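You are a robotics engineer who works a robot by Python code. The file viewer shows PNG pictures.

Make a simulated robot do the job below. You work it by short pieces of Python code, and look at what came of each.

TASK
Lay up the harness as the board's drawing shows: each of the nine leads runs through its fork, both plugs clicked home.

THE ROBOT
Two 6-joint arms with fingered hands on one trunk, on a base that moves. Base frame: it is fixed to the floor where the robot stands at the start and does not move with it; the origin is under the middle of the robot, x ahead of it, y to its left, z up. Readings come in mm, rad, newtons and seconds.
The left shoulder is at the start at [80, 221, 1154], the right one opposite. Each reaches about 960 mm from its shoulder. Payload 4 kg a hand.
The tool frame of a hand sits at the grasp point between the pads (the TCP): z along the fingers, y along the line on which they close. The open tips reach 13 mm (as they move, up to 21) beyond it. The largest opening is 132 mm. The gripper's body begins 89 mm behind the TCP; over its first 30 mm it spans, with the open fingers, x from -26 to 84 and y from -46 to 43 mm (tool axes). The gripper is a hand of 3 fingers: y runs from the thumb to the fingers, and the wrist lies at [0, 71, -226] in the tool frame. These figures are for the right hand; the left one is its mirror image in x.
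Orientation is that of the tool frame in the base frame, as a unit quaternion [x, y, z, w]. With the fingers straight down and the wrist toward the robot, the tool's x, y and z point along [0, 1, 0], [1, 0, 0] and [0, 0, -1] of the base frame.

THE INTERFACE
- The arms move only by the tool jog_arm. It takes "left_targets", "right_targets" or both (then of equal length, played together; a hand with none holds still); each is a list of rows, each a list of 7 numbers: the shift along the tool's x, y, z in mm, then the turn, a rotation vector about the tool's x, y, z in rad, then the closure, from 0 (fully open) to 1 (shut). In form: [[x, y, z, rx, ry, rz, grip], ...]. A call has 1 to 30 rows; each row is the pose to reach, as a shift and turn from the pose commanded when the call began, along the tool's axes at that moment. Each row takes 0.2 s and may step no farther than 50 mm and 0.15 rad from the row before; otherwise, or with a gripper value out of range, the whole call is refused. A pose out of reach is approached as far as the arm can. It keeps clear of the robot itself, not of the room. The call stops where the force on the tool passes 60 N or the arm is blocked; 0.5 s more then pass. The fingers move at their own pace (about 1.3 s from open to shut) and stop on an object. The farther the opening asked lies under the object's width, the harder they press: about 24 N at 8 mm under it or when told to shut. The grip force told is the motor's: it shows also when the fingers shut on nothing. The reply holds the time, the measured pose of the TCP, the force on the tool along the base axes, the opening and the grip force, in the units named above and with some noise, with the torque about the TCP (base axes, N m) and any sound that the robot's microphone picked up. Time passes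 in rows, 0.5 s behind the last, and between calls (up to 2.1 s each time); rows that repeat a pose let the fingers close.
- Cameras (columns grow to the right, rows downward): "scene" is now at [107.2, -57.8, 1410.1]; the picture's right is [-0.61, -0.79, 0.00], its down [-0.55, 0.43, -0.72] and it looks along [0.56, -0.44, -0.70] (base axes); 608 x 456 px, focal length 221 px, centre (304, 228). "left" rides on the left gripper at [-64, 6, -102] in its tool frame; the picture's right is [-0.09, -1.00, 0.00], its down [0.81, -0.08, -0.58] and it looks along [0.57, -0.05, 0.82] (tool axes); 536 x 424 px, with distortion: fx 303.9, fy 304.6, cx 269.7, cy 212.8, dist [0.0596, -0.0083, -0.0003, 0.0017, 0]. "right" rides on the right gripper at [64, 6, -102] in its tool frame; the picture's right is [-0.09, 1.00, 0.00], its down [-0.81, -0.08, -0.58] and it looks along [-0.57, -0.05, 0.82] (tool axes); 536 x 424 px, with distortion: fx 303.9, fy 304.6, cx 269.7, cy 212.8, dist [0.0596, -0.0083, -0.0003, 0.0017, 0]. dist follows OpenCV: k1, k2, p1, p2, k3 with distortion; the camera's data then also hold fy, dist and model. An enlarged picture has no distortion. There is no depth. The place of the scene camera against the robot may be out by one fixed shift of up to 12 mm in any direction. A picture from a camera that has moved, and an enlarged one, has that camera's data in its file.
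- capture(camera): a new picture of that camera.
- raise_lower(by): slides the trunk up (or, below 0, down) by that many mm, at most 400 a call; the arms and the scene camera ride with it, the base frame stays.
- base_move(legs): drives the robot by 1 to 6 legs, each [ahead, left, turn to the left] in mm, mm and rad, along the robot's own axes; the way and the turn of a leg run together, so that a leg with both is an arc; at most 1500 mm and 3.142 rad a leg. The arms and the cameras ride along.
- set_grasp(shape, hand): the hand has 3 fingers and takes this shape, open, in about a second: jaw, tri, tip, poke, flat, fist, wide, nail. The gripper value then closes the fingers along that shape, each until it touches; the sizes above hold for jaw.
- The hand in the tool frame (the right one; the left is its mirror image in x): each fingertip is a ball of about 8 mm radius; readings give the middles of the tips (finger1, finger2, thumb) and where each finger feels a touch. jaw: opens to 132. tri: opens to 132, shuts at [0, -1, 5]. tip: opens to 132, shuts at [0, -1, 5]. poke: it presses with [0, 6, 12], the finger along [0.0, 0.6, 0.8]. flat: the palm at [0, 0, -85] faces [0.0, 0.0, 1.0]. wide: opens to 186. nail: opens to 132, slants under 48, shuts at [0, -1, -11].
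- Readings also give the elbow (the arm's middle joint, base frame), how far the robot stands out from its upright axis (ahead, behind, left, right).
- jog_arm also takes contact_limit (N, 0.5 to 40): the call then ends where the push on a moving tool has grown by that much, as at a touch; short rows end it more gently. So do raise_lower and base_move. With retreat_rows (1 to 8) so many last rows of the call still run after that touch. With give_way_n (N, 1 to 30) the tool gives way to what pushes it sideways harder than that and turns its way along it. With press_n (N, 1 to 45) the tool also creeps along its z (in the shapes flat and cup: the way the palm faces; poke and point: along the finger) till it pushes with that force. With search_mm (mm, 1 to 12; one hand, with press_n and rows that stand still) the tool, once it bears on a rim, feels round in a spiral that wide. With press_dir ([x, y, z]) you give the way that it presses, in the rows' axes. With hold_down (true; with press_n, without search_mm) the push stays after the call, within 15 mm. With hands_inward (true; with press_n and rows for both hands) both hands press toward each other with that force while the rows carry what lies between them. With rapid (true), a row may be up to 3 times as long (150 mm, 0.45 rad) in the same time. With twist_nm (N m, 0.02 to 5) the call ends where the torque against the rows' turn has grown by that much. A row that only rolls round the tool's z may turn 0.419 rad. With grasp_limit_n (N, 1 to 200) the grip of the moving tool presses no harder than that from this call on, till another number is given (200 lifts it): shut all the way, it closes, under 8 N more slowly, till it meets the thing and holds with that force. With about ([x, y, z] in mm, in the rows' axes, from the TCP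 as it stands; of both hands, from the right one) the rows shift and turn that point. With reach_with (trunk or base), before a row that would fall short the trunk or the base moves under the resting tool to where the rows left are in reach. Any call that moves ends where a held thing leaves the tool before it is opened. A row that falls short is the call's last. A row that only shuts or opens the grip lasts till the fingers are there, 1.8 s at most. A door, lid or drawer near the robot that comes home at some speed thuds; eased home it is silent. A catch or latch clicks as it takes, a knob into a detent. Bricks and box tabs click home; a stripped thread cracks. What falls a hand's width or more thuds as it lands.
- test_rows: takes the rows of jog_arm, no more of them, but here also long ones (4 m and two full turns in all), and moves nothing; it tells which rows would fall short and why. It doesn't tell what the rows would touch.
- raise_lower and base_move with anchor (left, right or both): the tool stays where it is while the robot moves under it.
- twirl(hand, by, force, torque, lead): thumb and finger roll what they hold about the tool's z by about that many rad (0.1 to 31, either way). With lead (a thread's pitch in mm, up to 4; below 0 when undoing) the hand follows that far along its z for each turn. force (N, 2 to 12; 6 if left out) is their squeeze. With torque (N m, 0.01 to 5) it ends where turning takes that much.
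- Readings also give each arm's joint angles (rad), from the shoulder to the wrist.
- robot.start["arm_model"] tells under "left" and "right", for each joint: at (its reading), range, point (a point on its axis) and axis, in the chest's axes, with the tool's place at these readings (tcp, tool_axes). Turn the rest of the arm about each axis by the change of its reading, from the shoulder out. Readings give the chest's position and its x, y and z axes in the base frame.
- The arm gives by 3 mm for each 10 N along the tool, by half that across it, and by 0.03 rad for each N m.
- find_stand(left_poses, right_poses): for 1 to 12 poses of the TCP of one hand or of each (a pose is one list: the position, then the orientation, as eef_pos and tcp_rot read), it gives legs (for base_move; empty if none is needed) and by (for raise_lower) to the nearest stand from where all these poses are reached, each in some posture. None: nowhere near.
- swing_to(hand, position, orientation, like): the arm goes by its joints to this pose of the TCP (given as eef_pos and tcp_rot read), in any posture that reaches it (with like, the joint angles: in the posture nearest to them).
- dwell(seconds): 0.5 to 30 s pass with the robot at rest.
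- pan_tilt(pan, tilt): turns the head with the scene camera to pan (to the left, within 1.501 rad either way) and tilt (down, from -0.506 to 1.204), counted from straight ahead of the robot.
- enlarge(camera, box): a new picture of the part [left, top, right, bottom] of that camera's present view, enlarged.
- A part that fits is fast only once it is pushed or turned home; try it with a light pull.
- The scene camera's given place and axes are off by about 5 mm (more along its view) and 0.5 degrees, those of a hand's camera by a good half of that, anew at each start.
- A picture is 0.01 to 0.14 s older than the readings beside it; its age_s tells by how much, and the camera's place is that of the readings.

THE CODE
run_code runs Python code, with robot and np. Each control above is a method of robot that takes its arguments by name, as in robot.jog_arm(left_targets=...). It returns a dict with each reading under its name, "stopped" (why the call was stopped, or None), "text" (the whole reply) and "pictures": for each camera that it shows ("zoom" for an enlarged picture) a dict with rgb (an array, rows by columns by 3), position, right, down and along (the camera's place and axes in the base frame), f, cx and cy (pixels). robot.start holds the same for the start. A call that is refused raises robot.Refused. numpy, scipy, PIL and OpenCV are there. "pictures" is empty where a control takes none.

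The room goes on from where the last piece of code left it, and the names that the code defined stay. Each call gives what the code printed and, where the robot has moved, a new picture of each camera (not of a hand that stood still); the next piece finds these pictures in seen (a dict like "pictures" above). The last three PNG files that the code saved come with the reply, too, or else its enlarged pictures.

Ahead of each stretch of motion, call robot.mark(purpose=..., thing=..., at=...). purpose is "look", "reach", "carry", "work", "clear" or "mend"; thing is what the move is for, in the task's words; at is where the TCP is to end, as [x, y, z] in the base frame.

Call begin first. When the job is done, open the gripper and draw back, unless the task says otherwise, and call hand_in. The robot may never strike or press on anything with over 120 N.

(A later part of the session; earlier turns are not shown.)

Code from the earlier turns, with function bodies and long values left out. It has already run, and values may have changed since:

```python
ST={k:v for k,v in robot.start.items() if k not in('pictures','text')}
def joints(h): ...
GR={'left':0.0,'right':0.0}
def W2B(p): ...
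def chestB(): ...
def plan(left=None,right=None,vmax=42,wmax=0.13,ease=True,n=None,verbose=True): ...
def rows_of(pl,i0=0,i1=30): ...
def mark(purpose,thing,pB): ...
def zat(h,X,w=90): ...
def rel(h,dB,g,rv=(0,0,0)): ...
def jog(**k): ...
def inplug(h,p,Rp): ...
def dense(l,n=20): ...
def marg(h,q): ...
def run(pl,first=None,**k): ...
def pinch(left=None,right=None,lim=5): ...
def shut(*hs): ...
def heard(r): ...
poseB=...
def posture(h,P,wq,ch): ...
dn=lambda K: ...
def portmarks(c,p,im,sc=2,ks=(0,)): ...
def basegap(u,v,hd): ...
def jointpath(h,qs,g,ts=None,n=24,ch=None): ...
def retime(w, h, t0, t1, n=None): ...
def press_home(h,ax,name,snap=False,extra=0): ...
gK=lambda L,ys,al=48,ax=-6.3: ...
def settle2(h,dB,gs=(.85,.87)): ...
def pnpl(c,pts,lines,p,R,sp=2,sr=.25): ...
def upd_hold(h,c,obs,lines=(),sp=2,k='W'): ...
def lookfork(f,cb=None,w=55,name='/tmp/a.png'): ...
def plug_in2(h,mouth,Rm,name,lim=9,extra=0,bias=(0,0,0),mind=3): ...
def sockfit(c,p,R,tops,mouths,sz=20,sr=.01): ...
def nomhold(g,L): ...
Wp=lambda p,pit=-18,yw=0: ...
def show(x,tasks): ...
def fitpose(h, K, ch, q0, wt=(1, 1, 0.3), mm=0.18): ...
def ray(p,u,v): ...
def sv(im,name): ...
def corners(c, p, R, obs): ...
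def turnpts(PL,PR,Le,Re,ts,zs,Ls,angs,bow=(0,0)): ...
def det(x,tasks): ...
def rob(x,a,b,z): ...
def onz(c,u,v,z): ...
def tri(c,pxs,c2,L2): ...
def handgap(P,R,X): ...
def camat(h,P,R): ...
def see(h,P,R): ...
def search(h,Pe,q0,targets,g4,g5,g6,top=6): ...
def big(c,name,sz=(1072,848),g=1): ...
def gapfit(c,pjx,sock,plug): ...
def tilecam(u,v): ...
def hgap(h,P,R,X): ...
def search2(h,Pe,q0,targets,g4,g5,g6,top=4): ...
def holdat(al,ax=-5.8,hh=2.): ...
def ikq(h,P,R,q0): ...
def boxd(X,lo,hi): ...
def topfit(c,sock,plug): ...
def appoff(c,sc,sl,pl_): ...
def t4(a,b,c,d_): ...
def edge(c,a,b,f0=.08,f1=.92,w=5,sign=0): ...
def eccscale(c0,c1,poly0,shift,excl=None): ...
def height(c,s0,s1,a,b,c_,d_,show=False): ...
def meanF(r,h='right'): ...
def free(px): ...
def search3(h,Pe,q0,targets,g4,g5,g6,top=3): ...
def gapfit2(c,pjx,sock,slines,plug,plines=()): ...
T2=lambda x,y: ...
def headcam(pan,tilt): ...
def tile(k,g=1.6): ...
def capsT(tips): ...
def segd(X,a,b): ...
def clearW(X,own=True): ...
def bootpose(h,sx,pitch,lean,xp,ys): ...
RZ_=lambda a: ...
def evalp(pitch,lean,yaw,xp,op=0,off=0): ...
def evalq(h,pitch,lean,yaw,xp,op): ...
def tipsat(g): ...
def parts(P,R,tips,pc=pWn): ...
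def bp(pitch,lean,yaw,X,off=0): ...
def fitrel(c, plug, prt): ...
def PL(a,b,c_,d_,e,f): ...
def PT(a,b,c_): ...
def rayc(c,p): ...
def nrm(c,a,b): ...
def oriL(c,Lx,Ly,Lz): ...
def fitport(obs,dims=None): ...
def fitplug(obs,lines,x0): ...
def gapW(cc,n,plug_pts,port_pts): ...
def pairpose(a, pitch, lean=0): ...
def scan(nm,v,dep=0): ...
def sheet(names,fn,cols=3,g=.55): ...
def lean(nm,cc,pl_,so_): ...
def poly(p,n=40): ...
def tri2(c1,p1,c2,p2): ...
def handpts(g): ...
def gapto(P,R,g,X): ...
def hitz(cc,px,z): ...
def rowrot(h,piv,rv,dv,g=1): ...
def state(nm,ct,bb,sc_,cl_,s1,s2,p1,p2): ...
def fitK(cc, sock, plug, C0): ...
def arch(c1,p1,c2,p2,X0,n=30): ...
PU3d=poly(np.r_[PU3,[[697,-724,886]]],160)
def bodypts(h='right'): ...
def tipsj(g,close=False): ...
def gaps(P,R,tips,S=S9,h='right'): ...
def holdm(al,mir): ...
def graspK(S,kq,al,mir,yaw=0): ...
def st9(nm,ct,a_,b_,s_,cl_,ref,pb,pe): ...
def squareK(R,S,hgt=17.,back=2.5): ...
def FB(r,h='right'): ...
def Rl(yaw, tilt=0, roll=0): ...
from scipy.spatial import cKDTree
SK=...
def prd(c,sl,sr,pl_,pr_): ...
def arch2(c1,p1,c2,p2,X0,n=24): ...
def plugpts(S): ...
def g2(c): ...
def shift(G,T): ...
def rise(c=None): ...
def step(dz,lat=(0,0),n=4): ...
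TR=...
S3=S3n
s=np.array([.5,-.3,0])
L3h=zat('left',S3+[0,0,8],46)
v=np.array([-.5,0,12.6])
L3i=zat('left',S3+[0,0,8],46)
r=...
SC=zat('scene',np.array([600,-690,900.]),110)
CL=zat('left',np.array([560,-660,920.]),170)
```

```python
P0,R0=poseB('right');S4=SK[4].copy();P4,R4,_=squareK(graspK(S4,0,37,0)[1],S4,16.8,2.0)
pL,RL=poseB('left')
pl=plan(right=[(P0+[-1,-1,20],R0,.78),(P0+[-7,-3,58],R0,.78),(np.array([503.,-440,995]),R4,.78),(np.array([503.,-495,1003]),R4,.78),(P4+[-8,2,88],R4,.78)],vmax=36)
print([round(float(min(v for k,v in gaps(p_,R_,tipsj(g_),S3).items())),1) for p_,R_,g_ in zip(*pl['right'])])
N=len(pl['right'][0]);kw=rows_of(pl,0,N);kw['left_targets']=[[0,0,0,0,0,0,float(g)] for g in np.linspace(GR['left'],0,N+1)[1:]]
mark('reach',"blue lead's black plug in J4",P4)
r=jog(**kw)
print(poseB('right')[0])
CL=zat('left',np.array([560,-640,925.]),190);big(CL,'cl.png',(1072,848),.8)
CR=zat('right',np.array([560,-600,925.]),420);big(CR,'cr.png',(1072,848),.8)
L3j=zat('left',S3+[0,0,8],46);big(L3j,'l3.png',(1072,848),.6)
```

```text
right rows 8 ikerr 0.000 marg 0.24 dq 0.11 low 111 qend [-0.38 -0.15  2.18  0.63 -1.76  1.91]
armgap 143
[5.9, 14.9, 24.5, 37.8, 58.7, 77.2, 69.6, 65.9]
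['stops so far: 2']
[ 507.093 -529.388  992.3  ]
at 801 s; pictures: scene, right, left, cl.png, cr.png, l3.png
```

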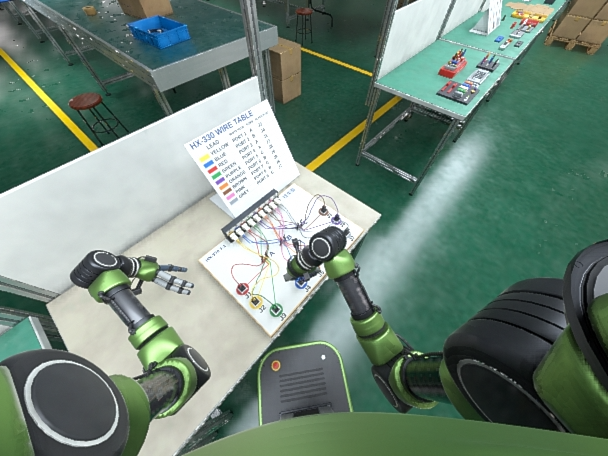

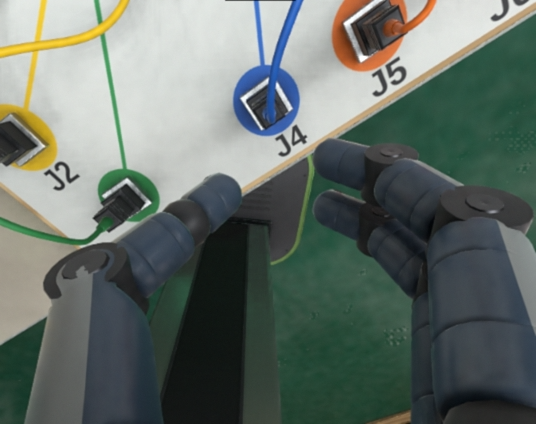

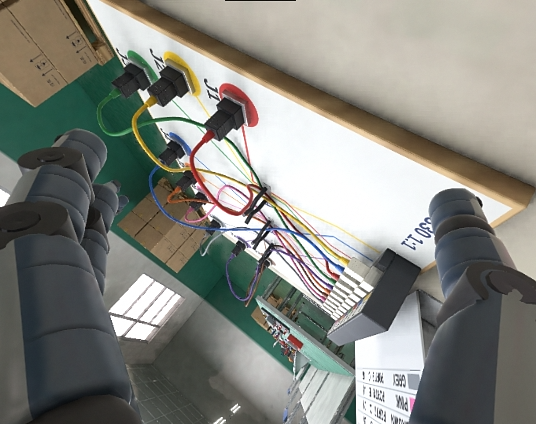

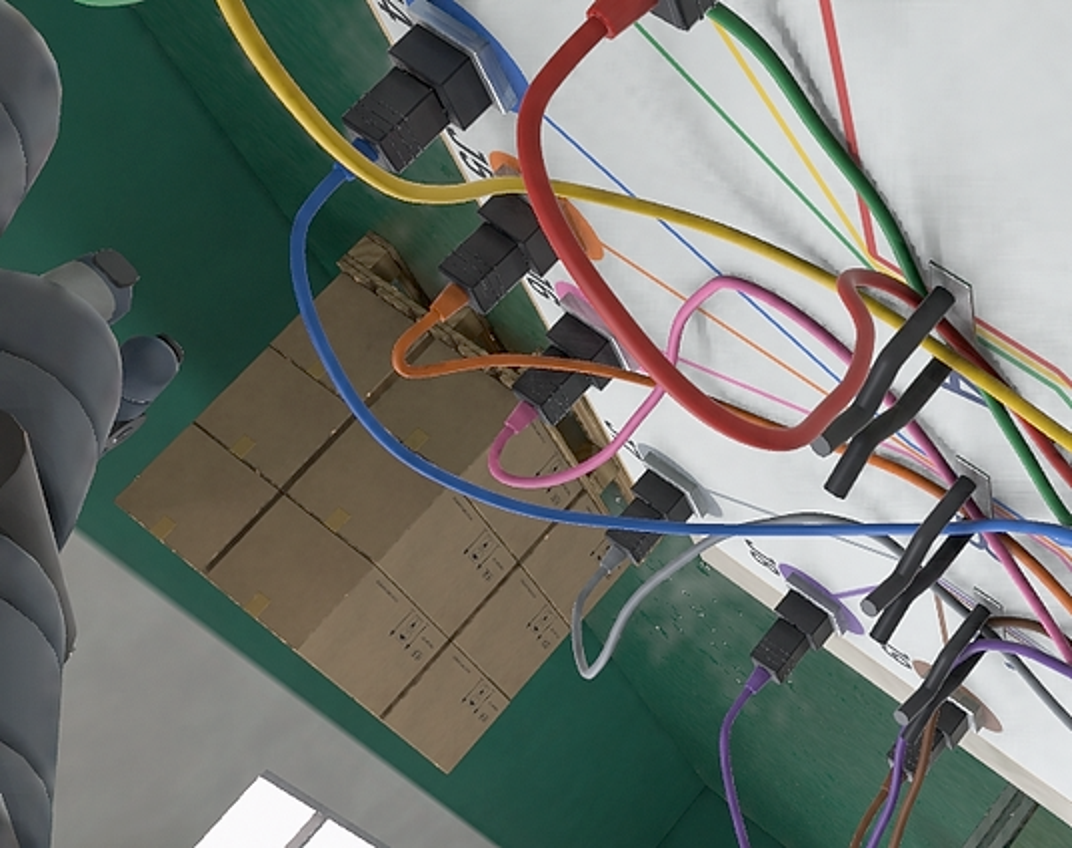

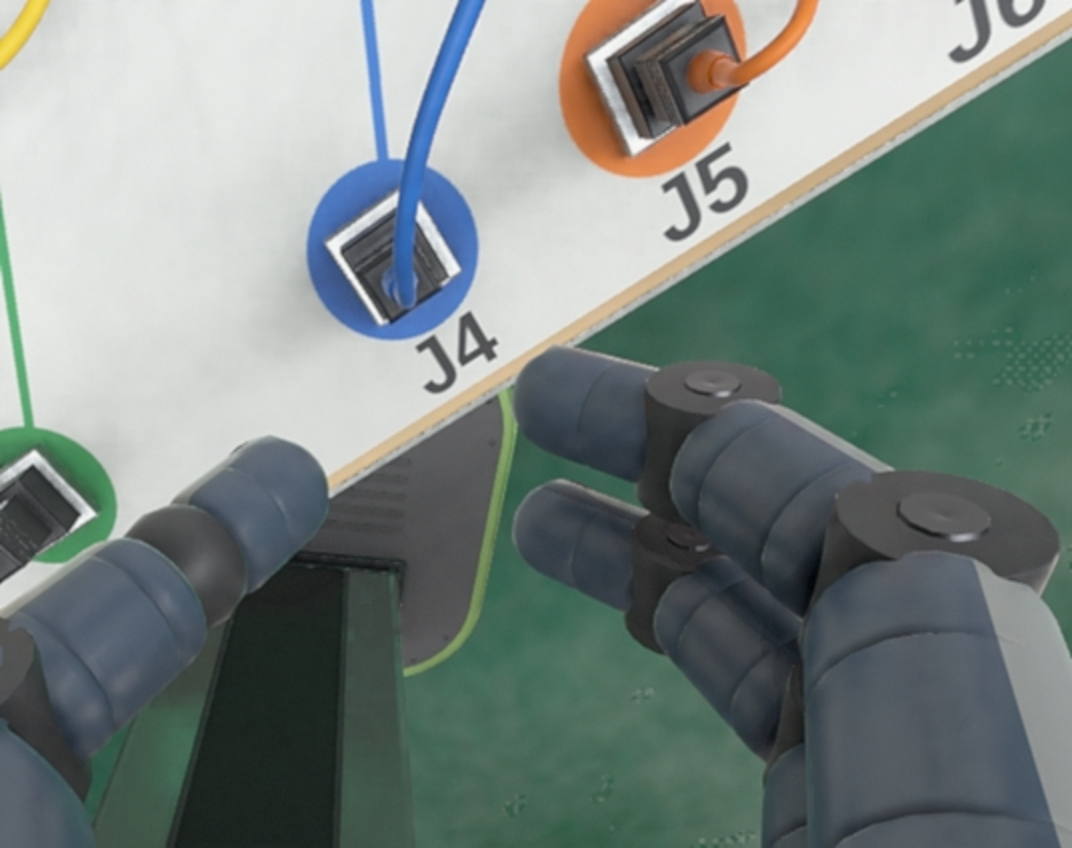

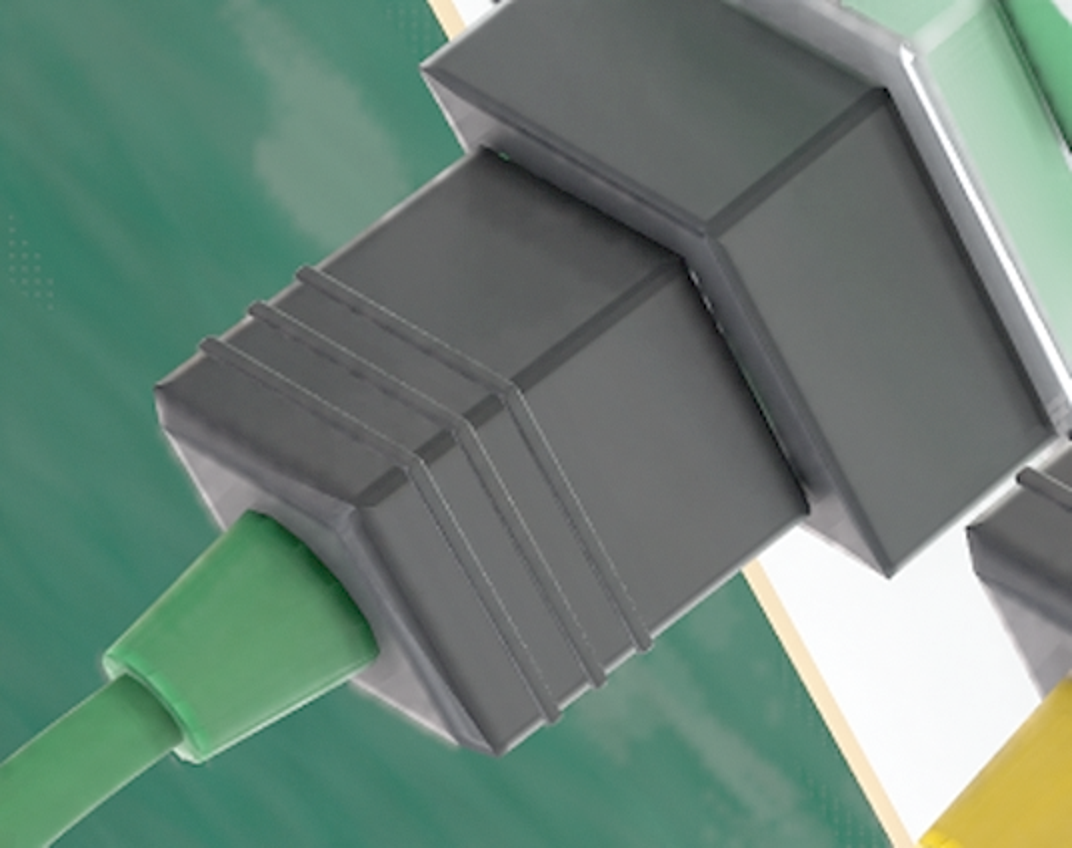

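```python
BL,e=arch(CL,[(343,172),(305,215),(298,275),(320,350),(375,430),(450,485),(550,515),(700,528),(860,530)],SC,[(503,852),(483,780),(482,690),(497,625),(527,565),(540,490),(490,452),(420,437),(320,447)],np.array([520.,-538,916]),26);print(np.c_[BL,e].round(0)[::2].tolist())
OR,e=arch(CL,[(437,315),(405,340),(398,362),(410,373),(470,364),(540,361),(650,380),(760,420)],SC,[(648,692),(660,660),(680,630),(686,590),(665,545),(620,515),(520,497),(400,487)],np.array([520.,-619,916]),20);print(np.c_[OR,e].round(0)[::2].tolist())
PK,e=arch(CL,[(510,428),(494,460),(510,480),(560,478),(620,440),(660,385),(678,330),(700,295),(740,283)],SC,[(795,540),(788,508),(750,493),(700,502),(640,532),(560,595),(490,648),(400,675),(330,655)],np.array([520.,-698,916]),22);print(np.c_[PK,e].round(0)[::2].tolist())
GY,e=arch(CL,[(605,568),(580,600),(577,645),(587,676),(608,640),(650,585),(720,540),(820,517)],SC,[(1012,305),(1010,270),(980,243),(930,235),(860,250),(790,300),(720,362),(640,405)],np.array([519.,-834,916]),20);print(np.c_[GY,e].round(0)[::2].tolist())
stem=lambda S:[S+[0,0,z] for z in(24,28)]
ARC={'blue':np.r_[dense(list(BL),3),stem(SK[4])],'orange':np.r_[dense(list(OR),3),stem(SK[5])],'pink':np.r_[dense(list(PK),3),stem(SK[6])],'grey':np.r_[dense(list(GY),3),stem(SK[7])],'purple':np.array(PU3d)}
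def setTR(k):
    global TR
    TR={n:cKDTree(v) for n,v in ARC.items()};TR['plugs']=cKDTree(np.concatenate([plugpts(SK[j]) for j in SK if j!=k]))
ch=chestB()
for k in(4,5,6,7):
    setTR(k)
    for al in(28,37):
        P_,R_,_=squareK(graspK(SK[k],0,al,0)[1],SK[k],16.8,2.0);q,e=ikq('right',P_,R_,joints('right'))
        print(k,al,[{n:round(float(x)) for n,x in gaps(P_+[0,0,dz],R_,tipsj(.78),SK[k]).items() if x<12} for dz in(0,20,40)],round(marg('right',q),2),q.round(2))
```

```text
[[520.0, -538.0, 916.0, 0.0], [523.0, -537.0, 934.0, 0.0], [533.0, -543.0, 948.0, 0.0], [543.0, -554.0, 956.0, 0.0], [554.0, -567.0, 961.0, 0.0], [563.0, -584.0, 962.0, 0.0], [570.0, -607.0, 958.0, 0.0], [580.0, -624.0, 950.0, 0.0], [591.0, -639.0, 939.0, 0.0], [604.0, -649.0, 927.0, 0.0], [620.0, -652.0, 915.0, 0.0], [637.0, -653.0, 904.0, 0.0], [655.0, -650.0, 893.0, 0.0]]
[[520.0, -619.0, 916.0, 0.0], [519.0, -619.0, 930.0, 0.0], [521.0, -632.0, 931.0, 0.0], [525.0, -643.0, 918.0, 0.0], [531.0, -653.0, 906.0, 0.0], [538.0, -664.0, 895.0, 0.0], [546.0, -675.0, 885.0, 0.0], [558.0, -683.0, 877.0, 0.0], [571.0, -688.0, 870.0, 0.0], [589.0, -686.0, 867.0, 0.0]]
[[520.0, -698.0, 916.0, 0.0], [524.0, -699.0, 929.0, 0.0], [537.0, -699.0, 928.0, 0.0], [551.0, -693.0, 921.0, 1.0], [559.0, -688.0, 910.0, 1.0], [568.0, -675.0, 900.0, 0.0], [575.0, -661.0, 891.0, 0.0], [579.0, -646.0, 882.0, 0.0], [584.0, -627.0, 876.0, 0.0], [590.0, -608.0, 869.0, 0.0], [596.0, -602.0, 861.0, 0.0]]
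[[519.0, -834.0, 916.0, 0.0], [522.0, -832.0, 934.0, 0.0], [536.0, -827.0, 950.0, 0.0], [568.0, -783.0, 958.0, 0.0], [577.0, -752.0, 944.0, 0.0], [583.0, -736.0, 930.0, 0.0], [592.0, -721.0, 917.0, 0.0], [600.0, -718.0, 904.0, 1.0], [605.0, -725.0, 889.0, 0.0], [612.0, -731.0, 875.0, 3.0]]
4 28 [{'blue': 9, 'sock': 9}, {'blue': 8}, {'blue': 10}] 0.44 [-0.35 -0.27  2.    0.68 -1.41  1.62]
4 37 [{'blue': 9, 'sock': 9}, {'blue': 8}, {'blue': 10}] 0.46 [-0.39 -0.18  1.95  0.62 -1.55  1.76]
5 28 [{'blue': 8, 'orange': 8, 'sock': 9}, {'blue': 3, 'orange': -2}, {'blue': 8, 'orange': 1}] 0.43 [-0.11 -0.17  1.91  0.74 -1.57  1.45]
5 37 [{'blue': 4, 'orange': 6, 'sock': 9}, {'blue': 0, 'orange': -2}, {'blue': 4, 'orange': 1}] 0.33 [-0.16 -0.09  1.86  0.65 -1.68  1.59]
6 28 [{'orange': -2, 'pink': 9, 'sock': 9}, {'orange': 10, 'pink': 8}, {'pink': 12}] 0.31 [ 0.07 -0.04  1.78  0.76 -1.69  1.32]
6 37 [{'orange': -4, 'pink': 9, 'sock': 9}, {'orange': 9, 'pink': 8}, {'pink': 12}] 0.23 [ 0.01  0.03  1.73  0.66 -1.77  1.44]
7 28 [{'grey': 9, 'sock': 9}, {'grey': 8}, {'grey': 11}] 0.22 [ 0.28  0.25  1.43  0.75 -1.79  1.12]
7 37 [{'grey': 9, 'sock': 9}, {'grey': 8}, {'grey': 11}] 0.17 [ 0.22  0.31  1.38  0.65 -1.84  1.22]
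at 801 s; pictures: none, as the robot has not moved
```

```python
Z4=zat('right',SK[4]+[0,0,8],80);big(Z4,'r4.png',(1072,848),.6)
Z5=zat('right',SK[5]+[0,0,8],100);big(Z5,'r5.png',(1072,848),.6)
L4=zat('left',SK[4]+[0,0,8],40);big(L4,'l4.png',(1072,848),.6)
```

```text
at 801 s; pictures: r4.png, r5.png, l4.png
```

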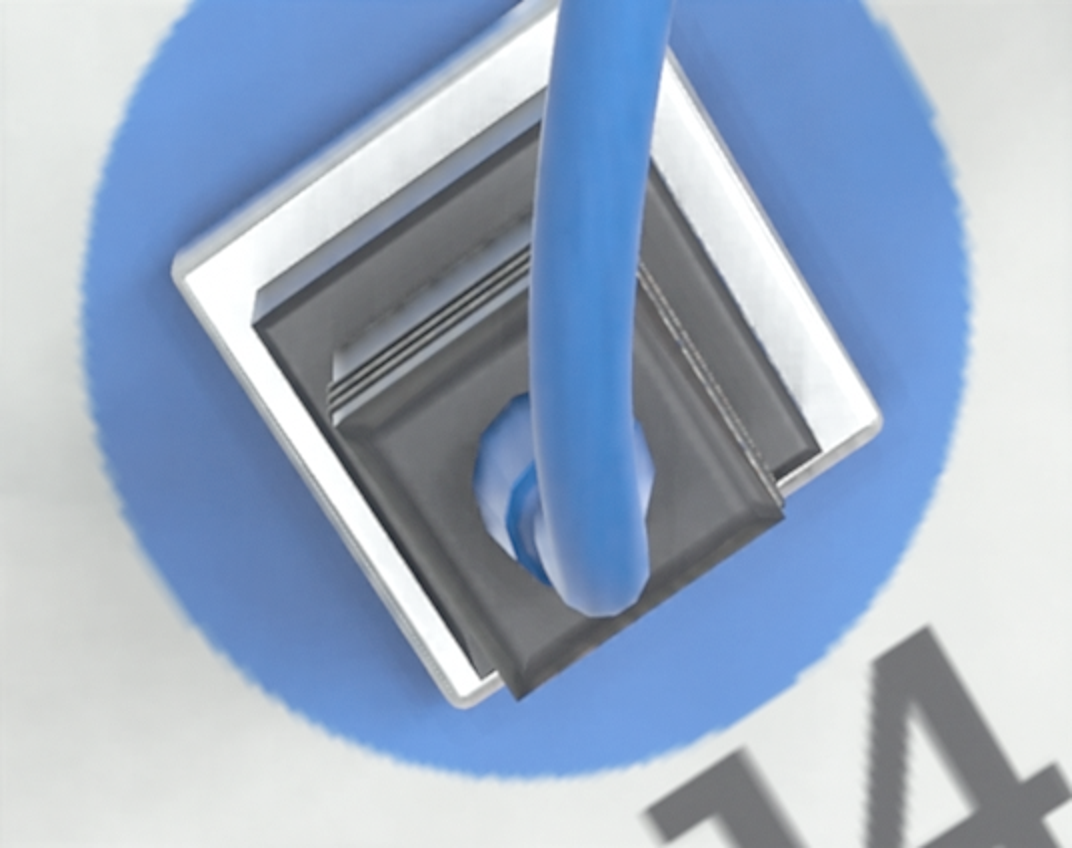

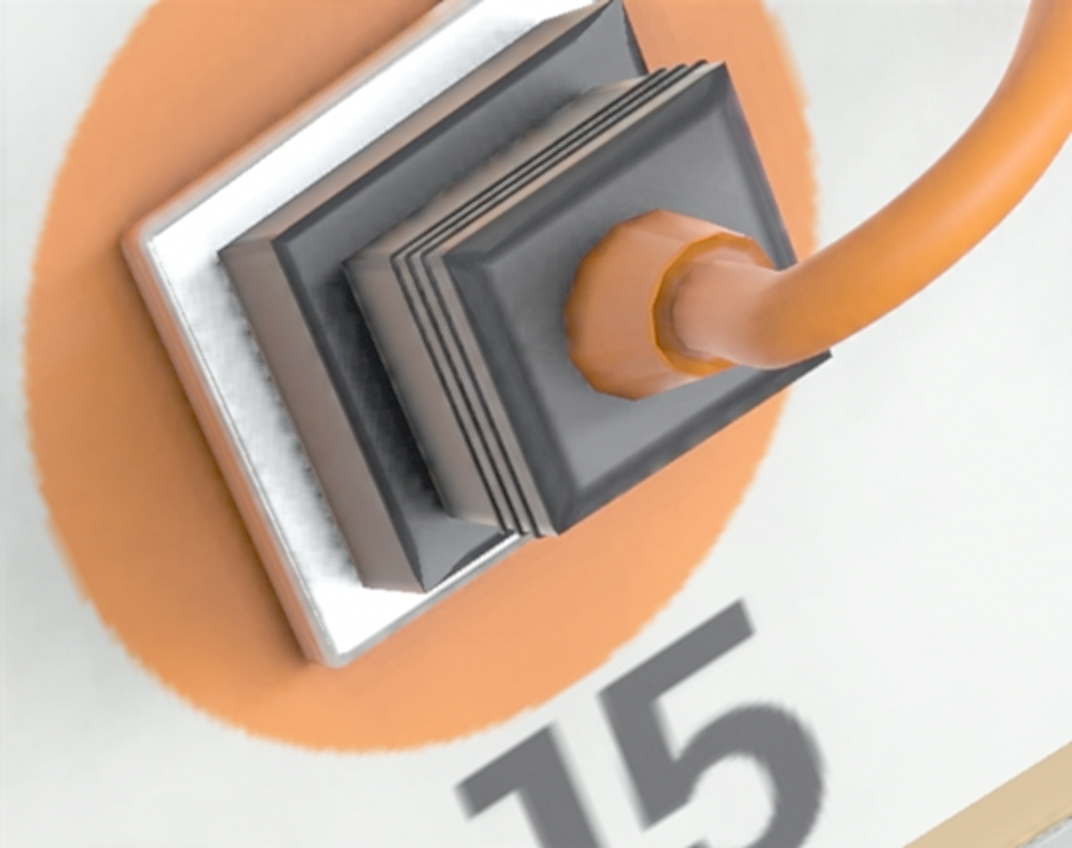

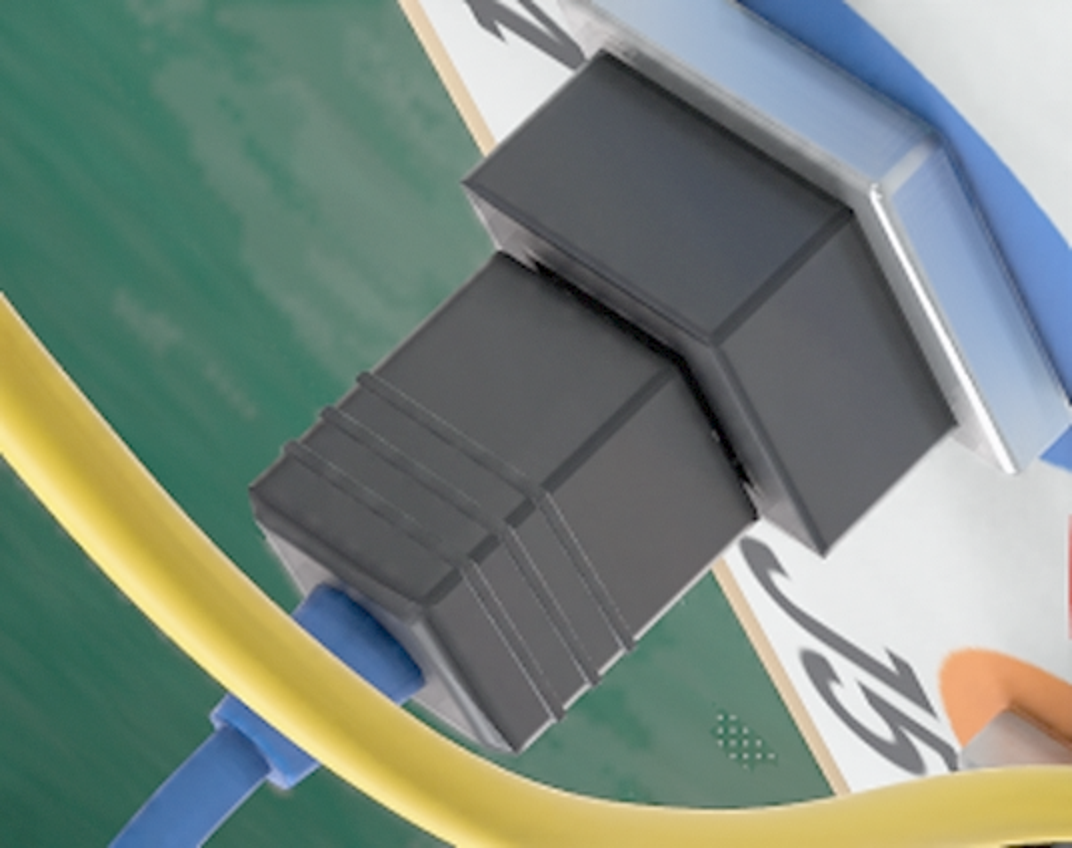

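```python
a,b=hitz(Z4,(254,325),885),hitz(Z4,(818,450),885);S4=(a+b)/2;print(S4,np.linalg.norm(a-b));SK[4]=S4
a,b=hitz(Z5,(275,240),885),hitz(Z5,(424,592),885);print(a,b);SK[5]=np.r_[(a+b)[:2]/2+[0,-10.35],885.];print(SK[5])
print('blue',prd(L4,(464,182),(823,553),(499,252),(756,518)),prd(L4,(464,182),(823,553),(252,489),(515,750)))
def seam(k,w,name):
    c=zat('left',SK[k]+[0,0,8],w);big(c,name,(1072,848),.6);return c
def grab(k,al=37,back=2.0,off=(0,0,0)):
    S=SK[k]+off;P_,R_,_=squareK(graspK(S,0,al,0)[1],S,16.8,back);return P_,R_
def tug(k,name,target=6.5):
    r=jog(right_targets=[[0,0,0,0,0,0,1]]*2);f=FB(r);print('pinched',f)
    mark('work',name+', light pull',poseB('right')[0]+[0,0,1])
    v=np.array([np.clip(.6*(f[0]+.15*f[2]),-1.5,1.5),np.clip(.4*f[1],-1.5,1.5),(target+f[2])/1.7]);print(v.round(1))
    r=jog(right_targets=[rel('right',v*[1,1,x],1) for x in (.4,.8,1,1,1,1,1)])
    f=FB(r);print('pull',f,W2B(ST['right_contact_force']).round(1),poseB('right')[0].round(1),heard(r));return f
setTR(4);P4,R4=grab(4)
pl=plan(right=[(P4+[-2,0,48],R4,.78),(P4+[0,0,17],R4,.78)],vmax=26)
print([round(float(min(gaps(p_,R_,tipsj(g_),S4).values())),1) for p_,R_,g_ in zip(*pl['right'])])
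mark('reach',"blue lead's black plug in J4",P4)
r=run(pl);r=pinch(right=(P4,R4))
if not r['stopped']:
    r=shut('right');inplug('right',S4,np.eye(3));seam(4,40,'l0.png')
    tug(4,"blue lead's black plug in J4")
seam(4,40,'l4.png');
```

```text
[ 519.793 -538.296  885.   ] 29.214130190779965
[ 529.645 -608.123  885.   ] [ 508.783 -607.814  885.   ]
[ 519.214 -618.319  885.   ]
blue (array([1.46, 7.37, 0.  ]), np.float64(10.35)) (array([22.  ,  7.28, -0.02]), np.float64(10.35))
right rows 5 ikerr 0.000 marg 0.26 dq 0.05 low 117 qend [-0.39 -0.17  1.99  0.62 -1.59  1.79]
armgap 274
[30.2, 16.8, 10.8, 9.3, 8.1]
['stops so far: 2']
['stops so far: 2']
t 803.5 right [ 515.  -530.1  902.5] F [ 0.5 -0.3 -0.3] w 29.0 gf 0.0 tips [[11.7, 22.2, 5.6], [-11.4, 22.0, 4.9], [0.0, -24.1, 3.8]] []
['stops so far: 2']
t 806.2 right [ 514.4 -531.1  902.5] F [ 0.6  0.4 -0.7] w 4.3 gf 10.5 tips [[11.6, 17.2, 5.6], [-12.0, 1.1, 1.8], [-0.2, -7.1, 3.2]] [('right_touch', [[9.1, 12.8, 4.8], None, [1.0, -1.2, 2.8]])]
right tips [[-2.8, -13.9, 14.2], [-16.3, 11.6, 14.5], [-2.0, 13.2, 13.9]] touch [[-3.0, -8.8, 14.4], None, [-3.7, 7.5, 14.8]]
['stops so far: 2']
pinched [0.6 0.  0.2]
[0.4 0.  3.9]
['stops so far: 2']
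pull [ 0.6  0.2 -7.8] [ 0.5 -0.2 -8.8] [ 517.2 -530.5  905.3] []
at 808 s; pictures: scene, right, l0.png, l4.png
```

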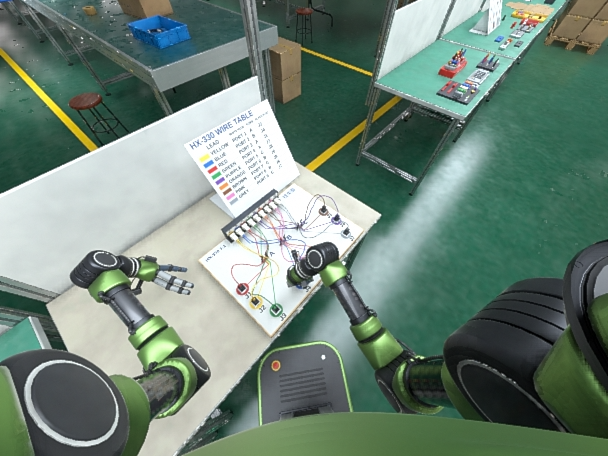

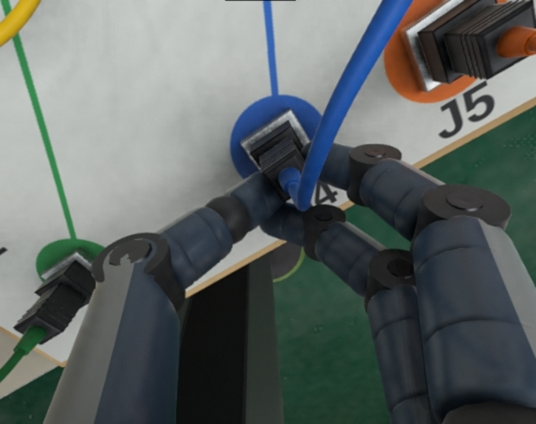

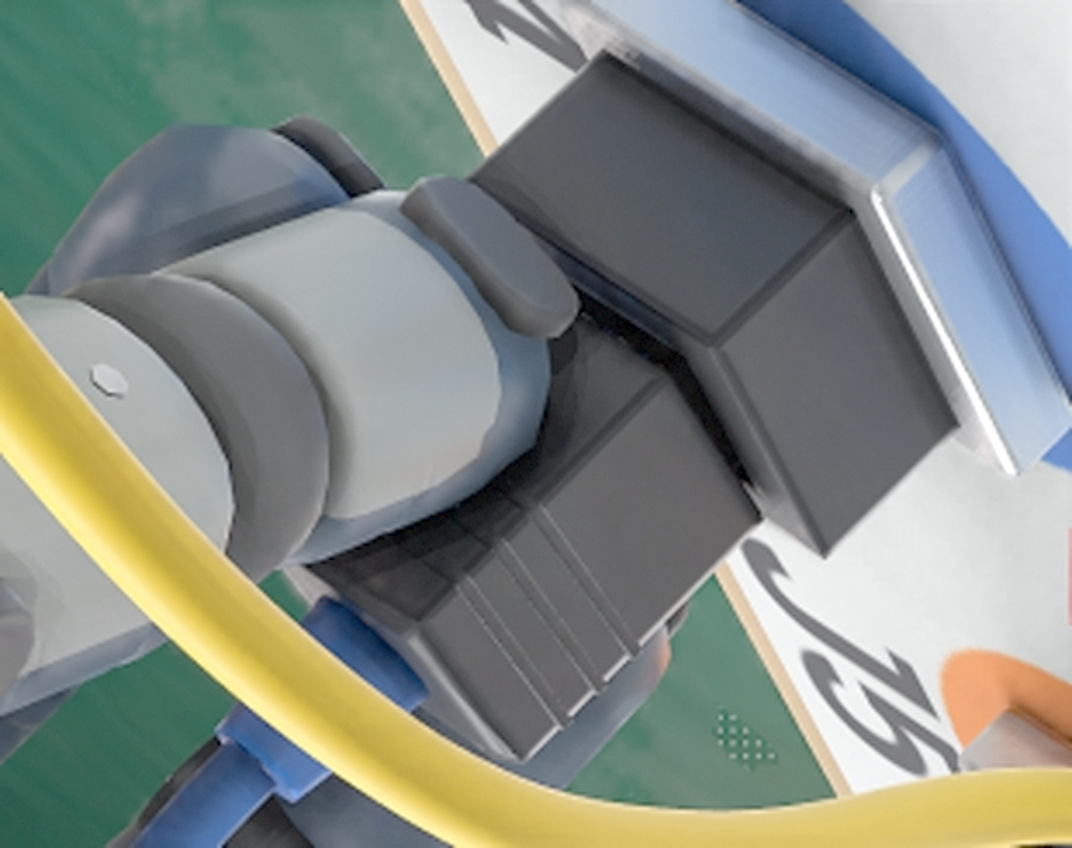

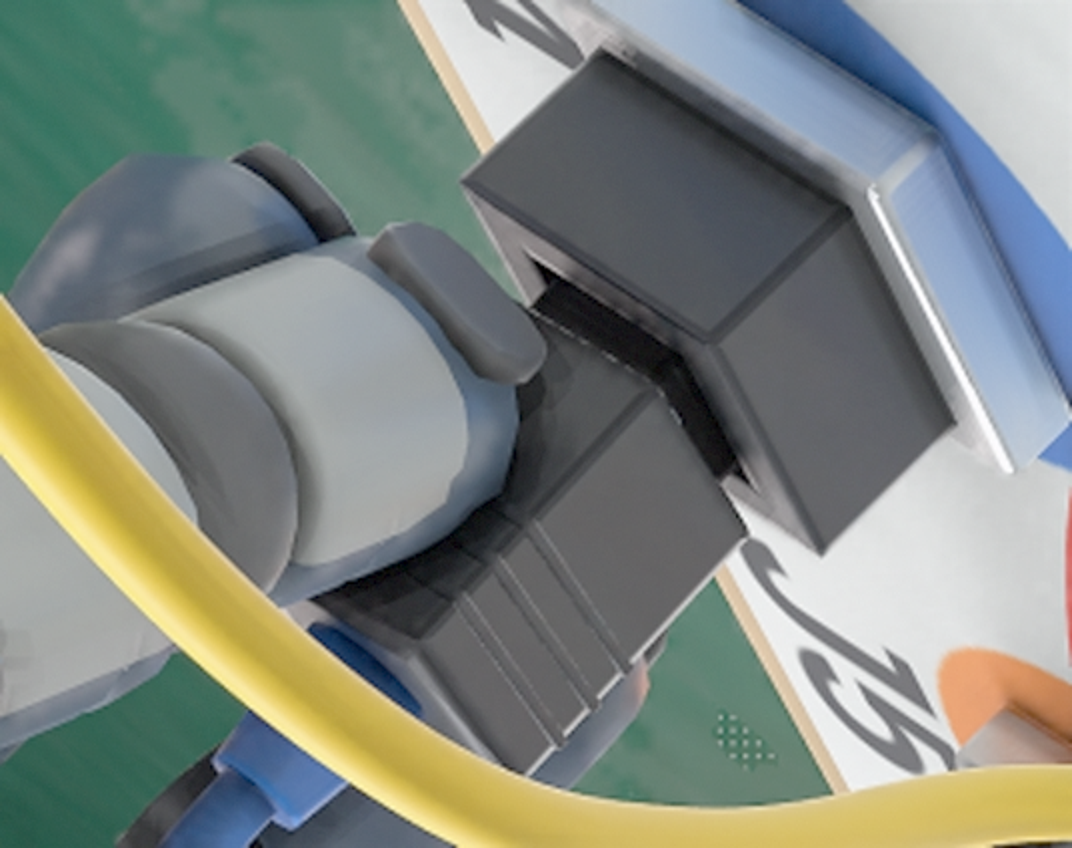

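```python
mark('work',"blue lead's black plug in J4",poseB('right')[0]+[0,0,-5])
v=np.array([-.3,0,-15.])
r=jog(right_targets=[rel('right',v*x,1) for x in (.25,.5,.7,.88,1,1,1,1)],contact_limit=28)
print(r['stopped'],FB(r),W2B(ST['right_contact_force']).round(1),poseB('right')[0],heard(r))
seam(4,40,'l4.png');
```

```text
['stops so far: 2']
None [-4.4  1.2 16. ] [-4.2  2.3 17.9] [ 515.056 -529.751  899.5  ] []
at 810 s; pictures: scene, right, l4.png
```

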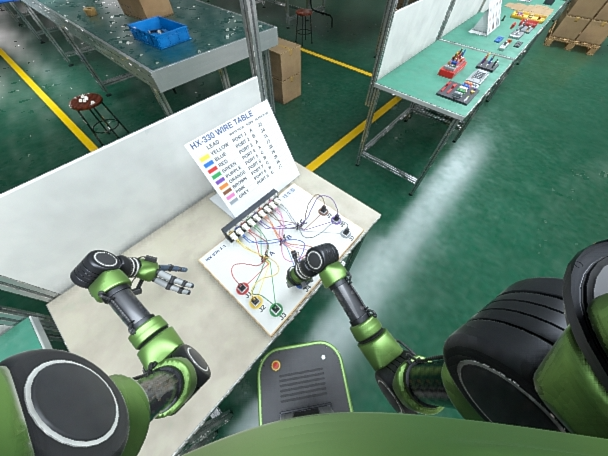

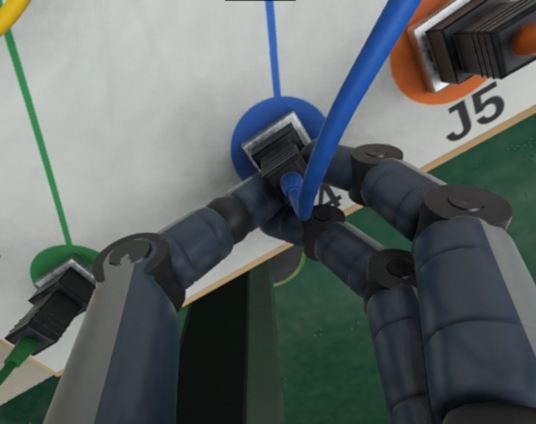

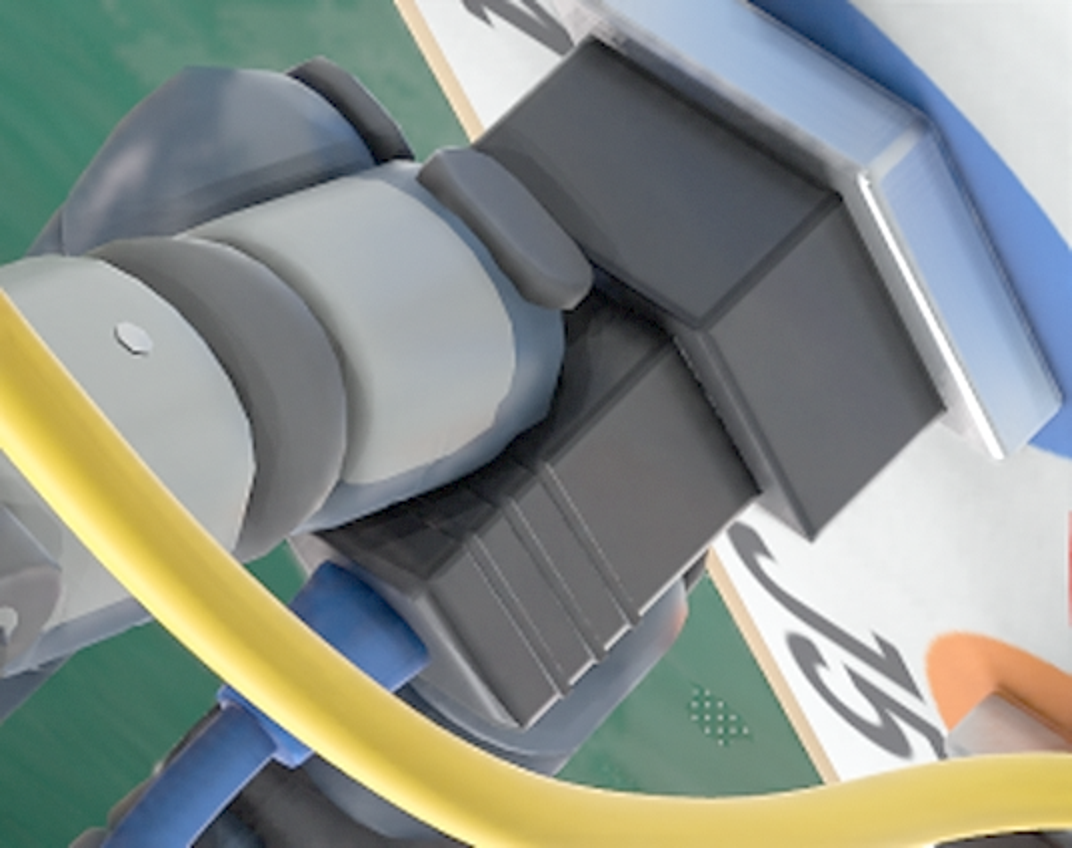

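```python
mark('work',"blue lead's black plug in J4, light pull",poseB('right')[0]+[0,0,3])
v=np.array([-.5,.3,10.8])
r=jog(right_targets=[rel('right',v*x,1) for x in (.3,.6,.85,1,1,1,1,1)])
print(FB(r),W2B(ST['right_contact_force']).round(1),poseB('right')[0],heard(r))
seam(4,40,'l4.png');
```

```text
['stops so far: 2']
[ 0.4  0.7 -2.5] [ 0.4 -0.6 -2.9] [ 515.807 -530.147  902.6  ] []
at 812 s; pictures: scene, l4.png
```

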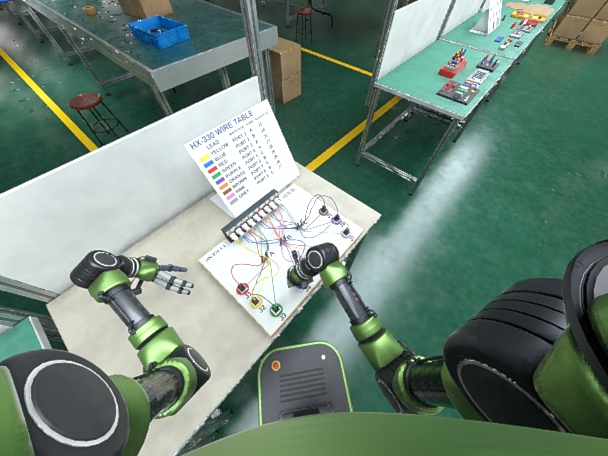

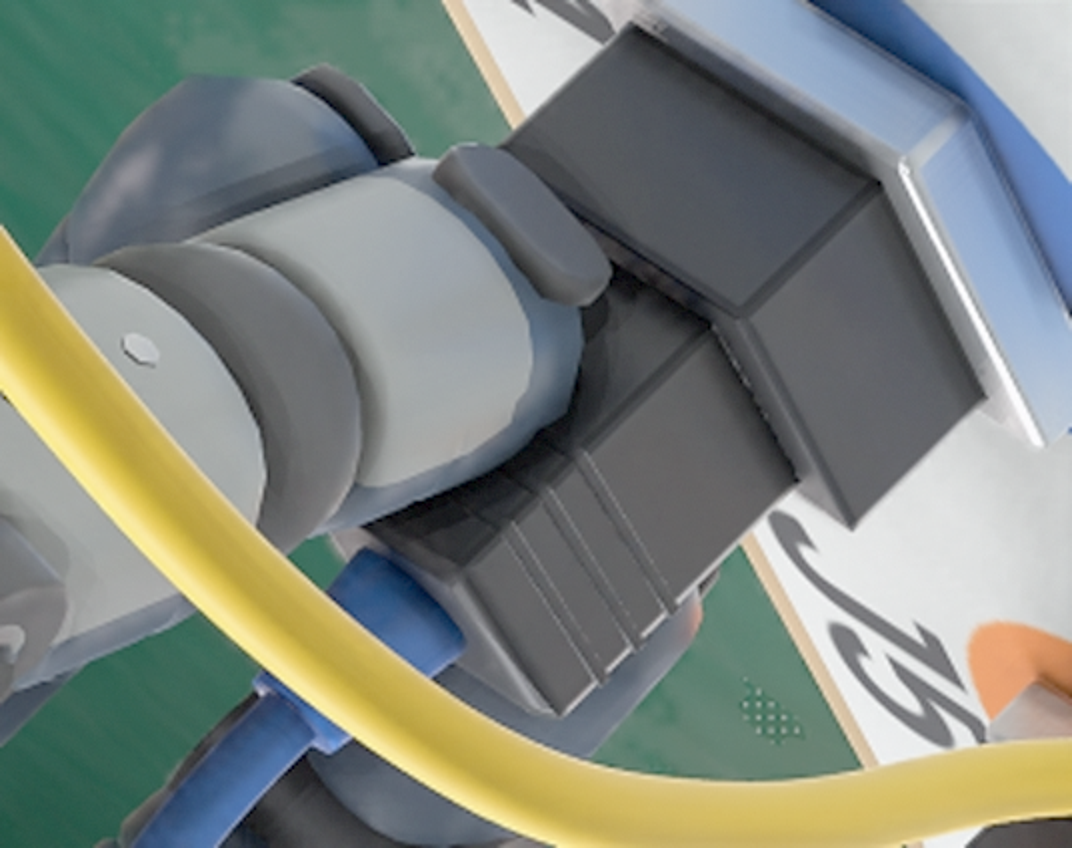

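```python
v=np.array([0,0,1.5])
r=jog(right_targets=[rel('right',v*x,1) for x in (.6,1,1,1,1,1)])
print(FB(r),W2B(ST['right_contact_force']).round(1),poseB('right')[0],heard(r))
seam(4,40,'l4.png');
CR=zat('right',np.array([530,-640,915.]),260);big(CR,'cr.png',(1072,848),.7)
```

```text
['stops so far: 2']
[ 0.9  0.4 -6.7] [ 1.4  0.6 -7.2] [ 514.315 -530.399  903.   ] []
at 813 s; pictures: scene, l4.png, cr.png
```

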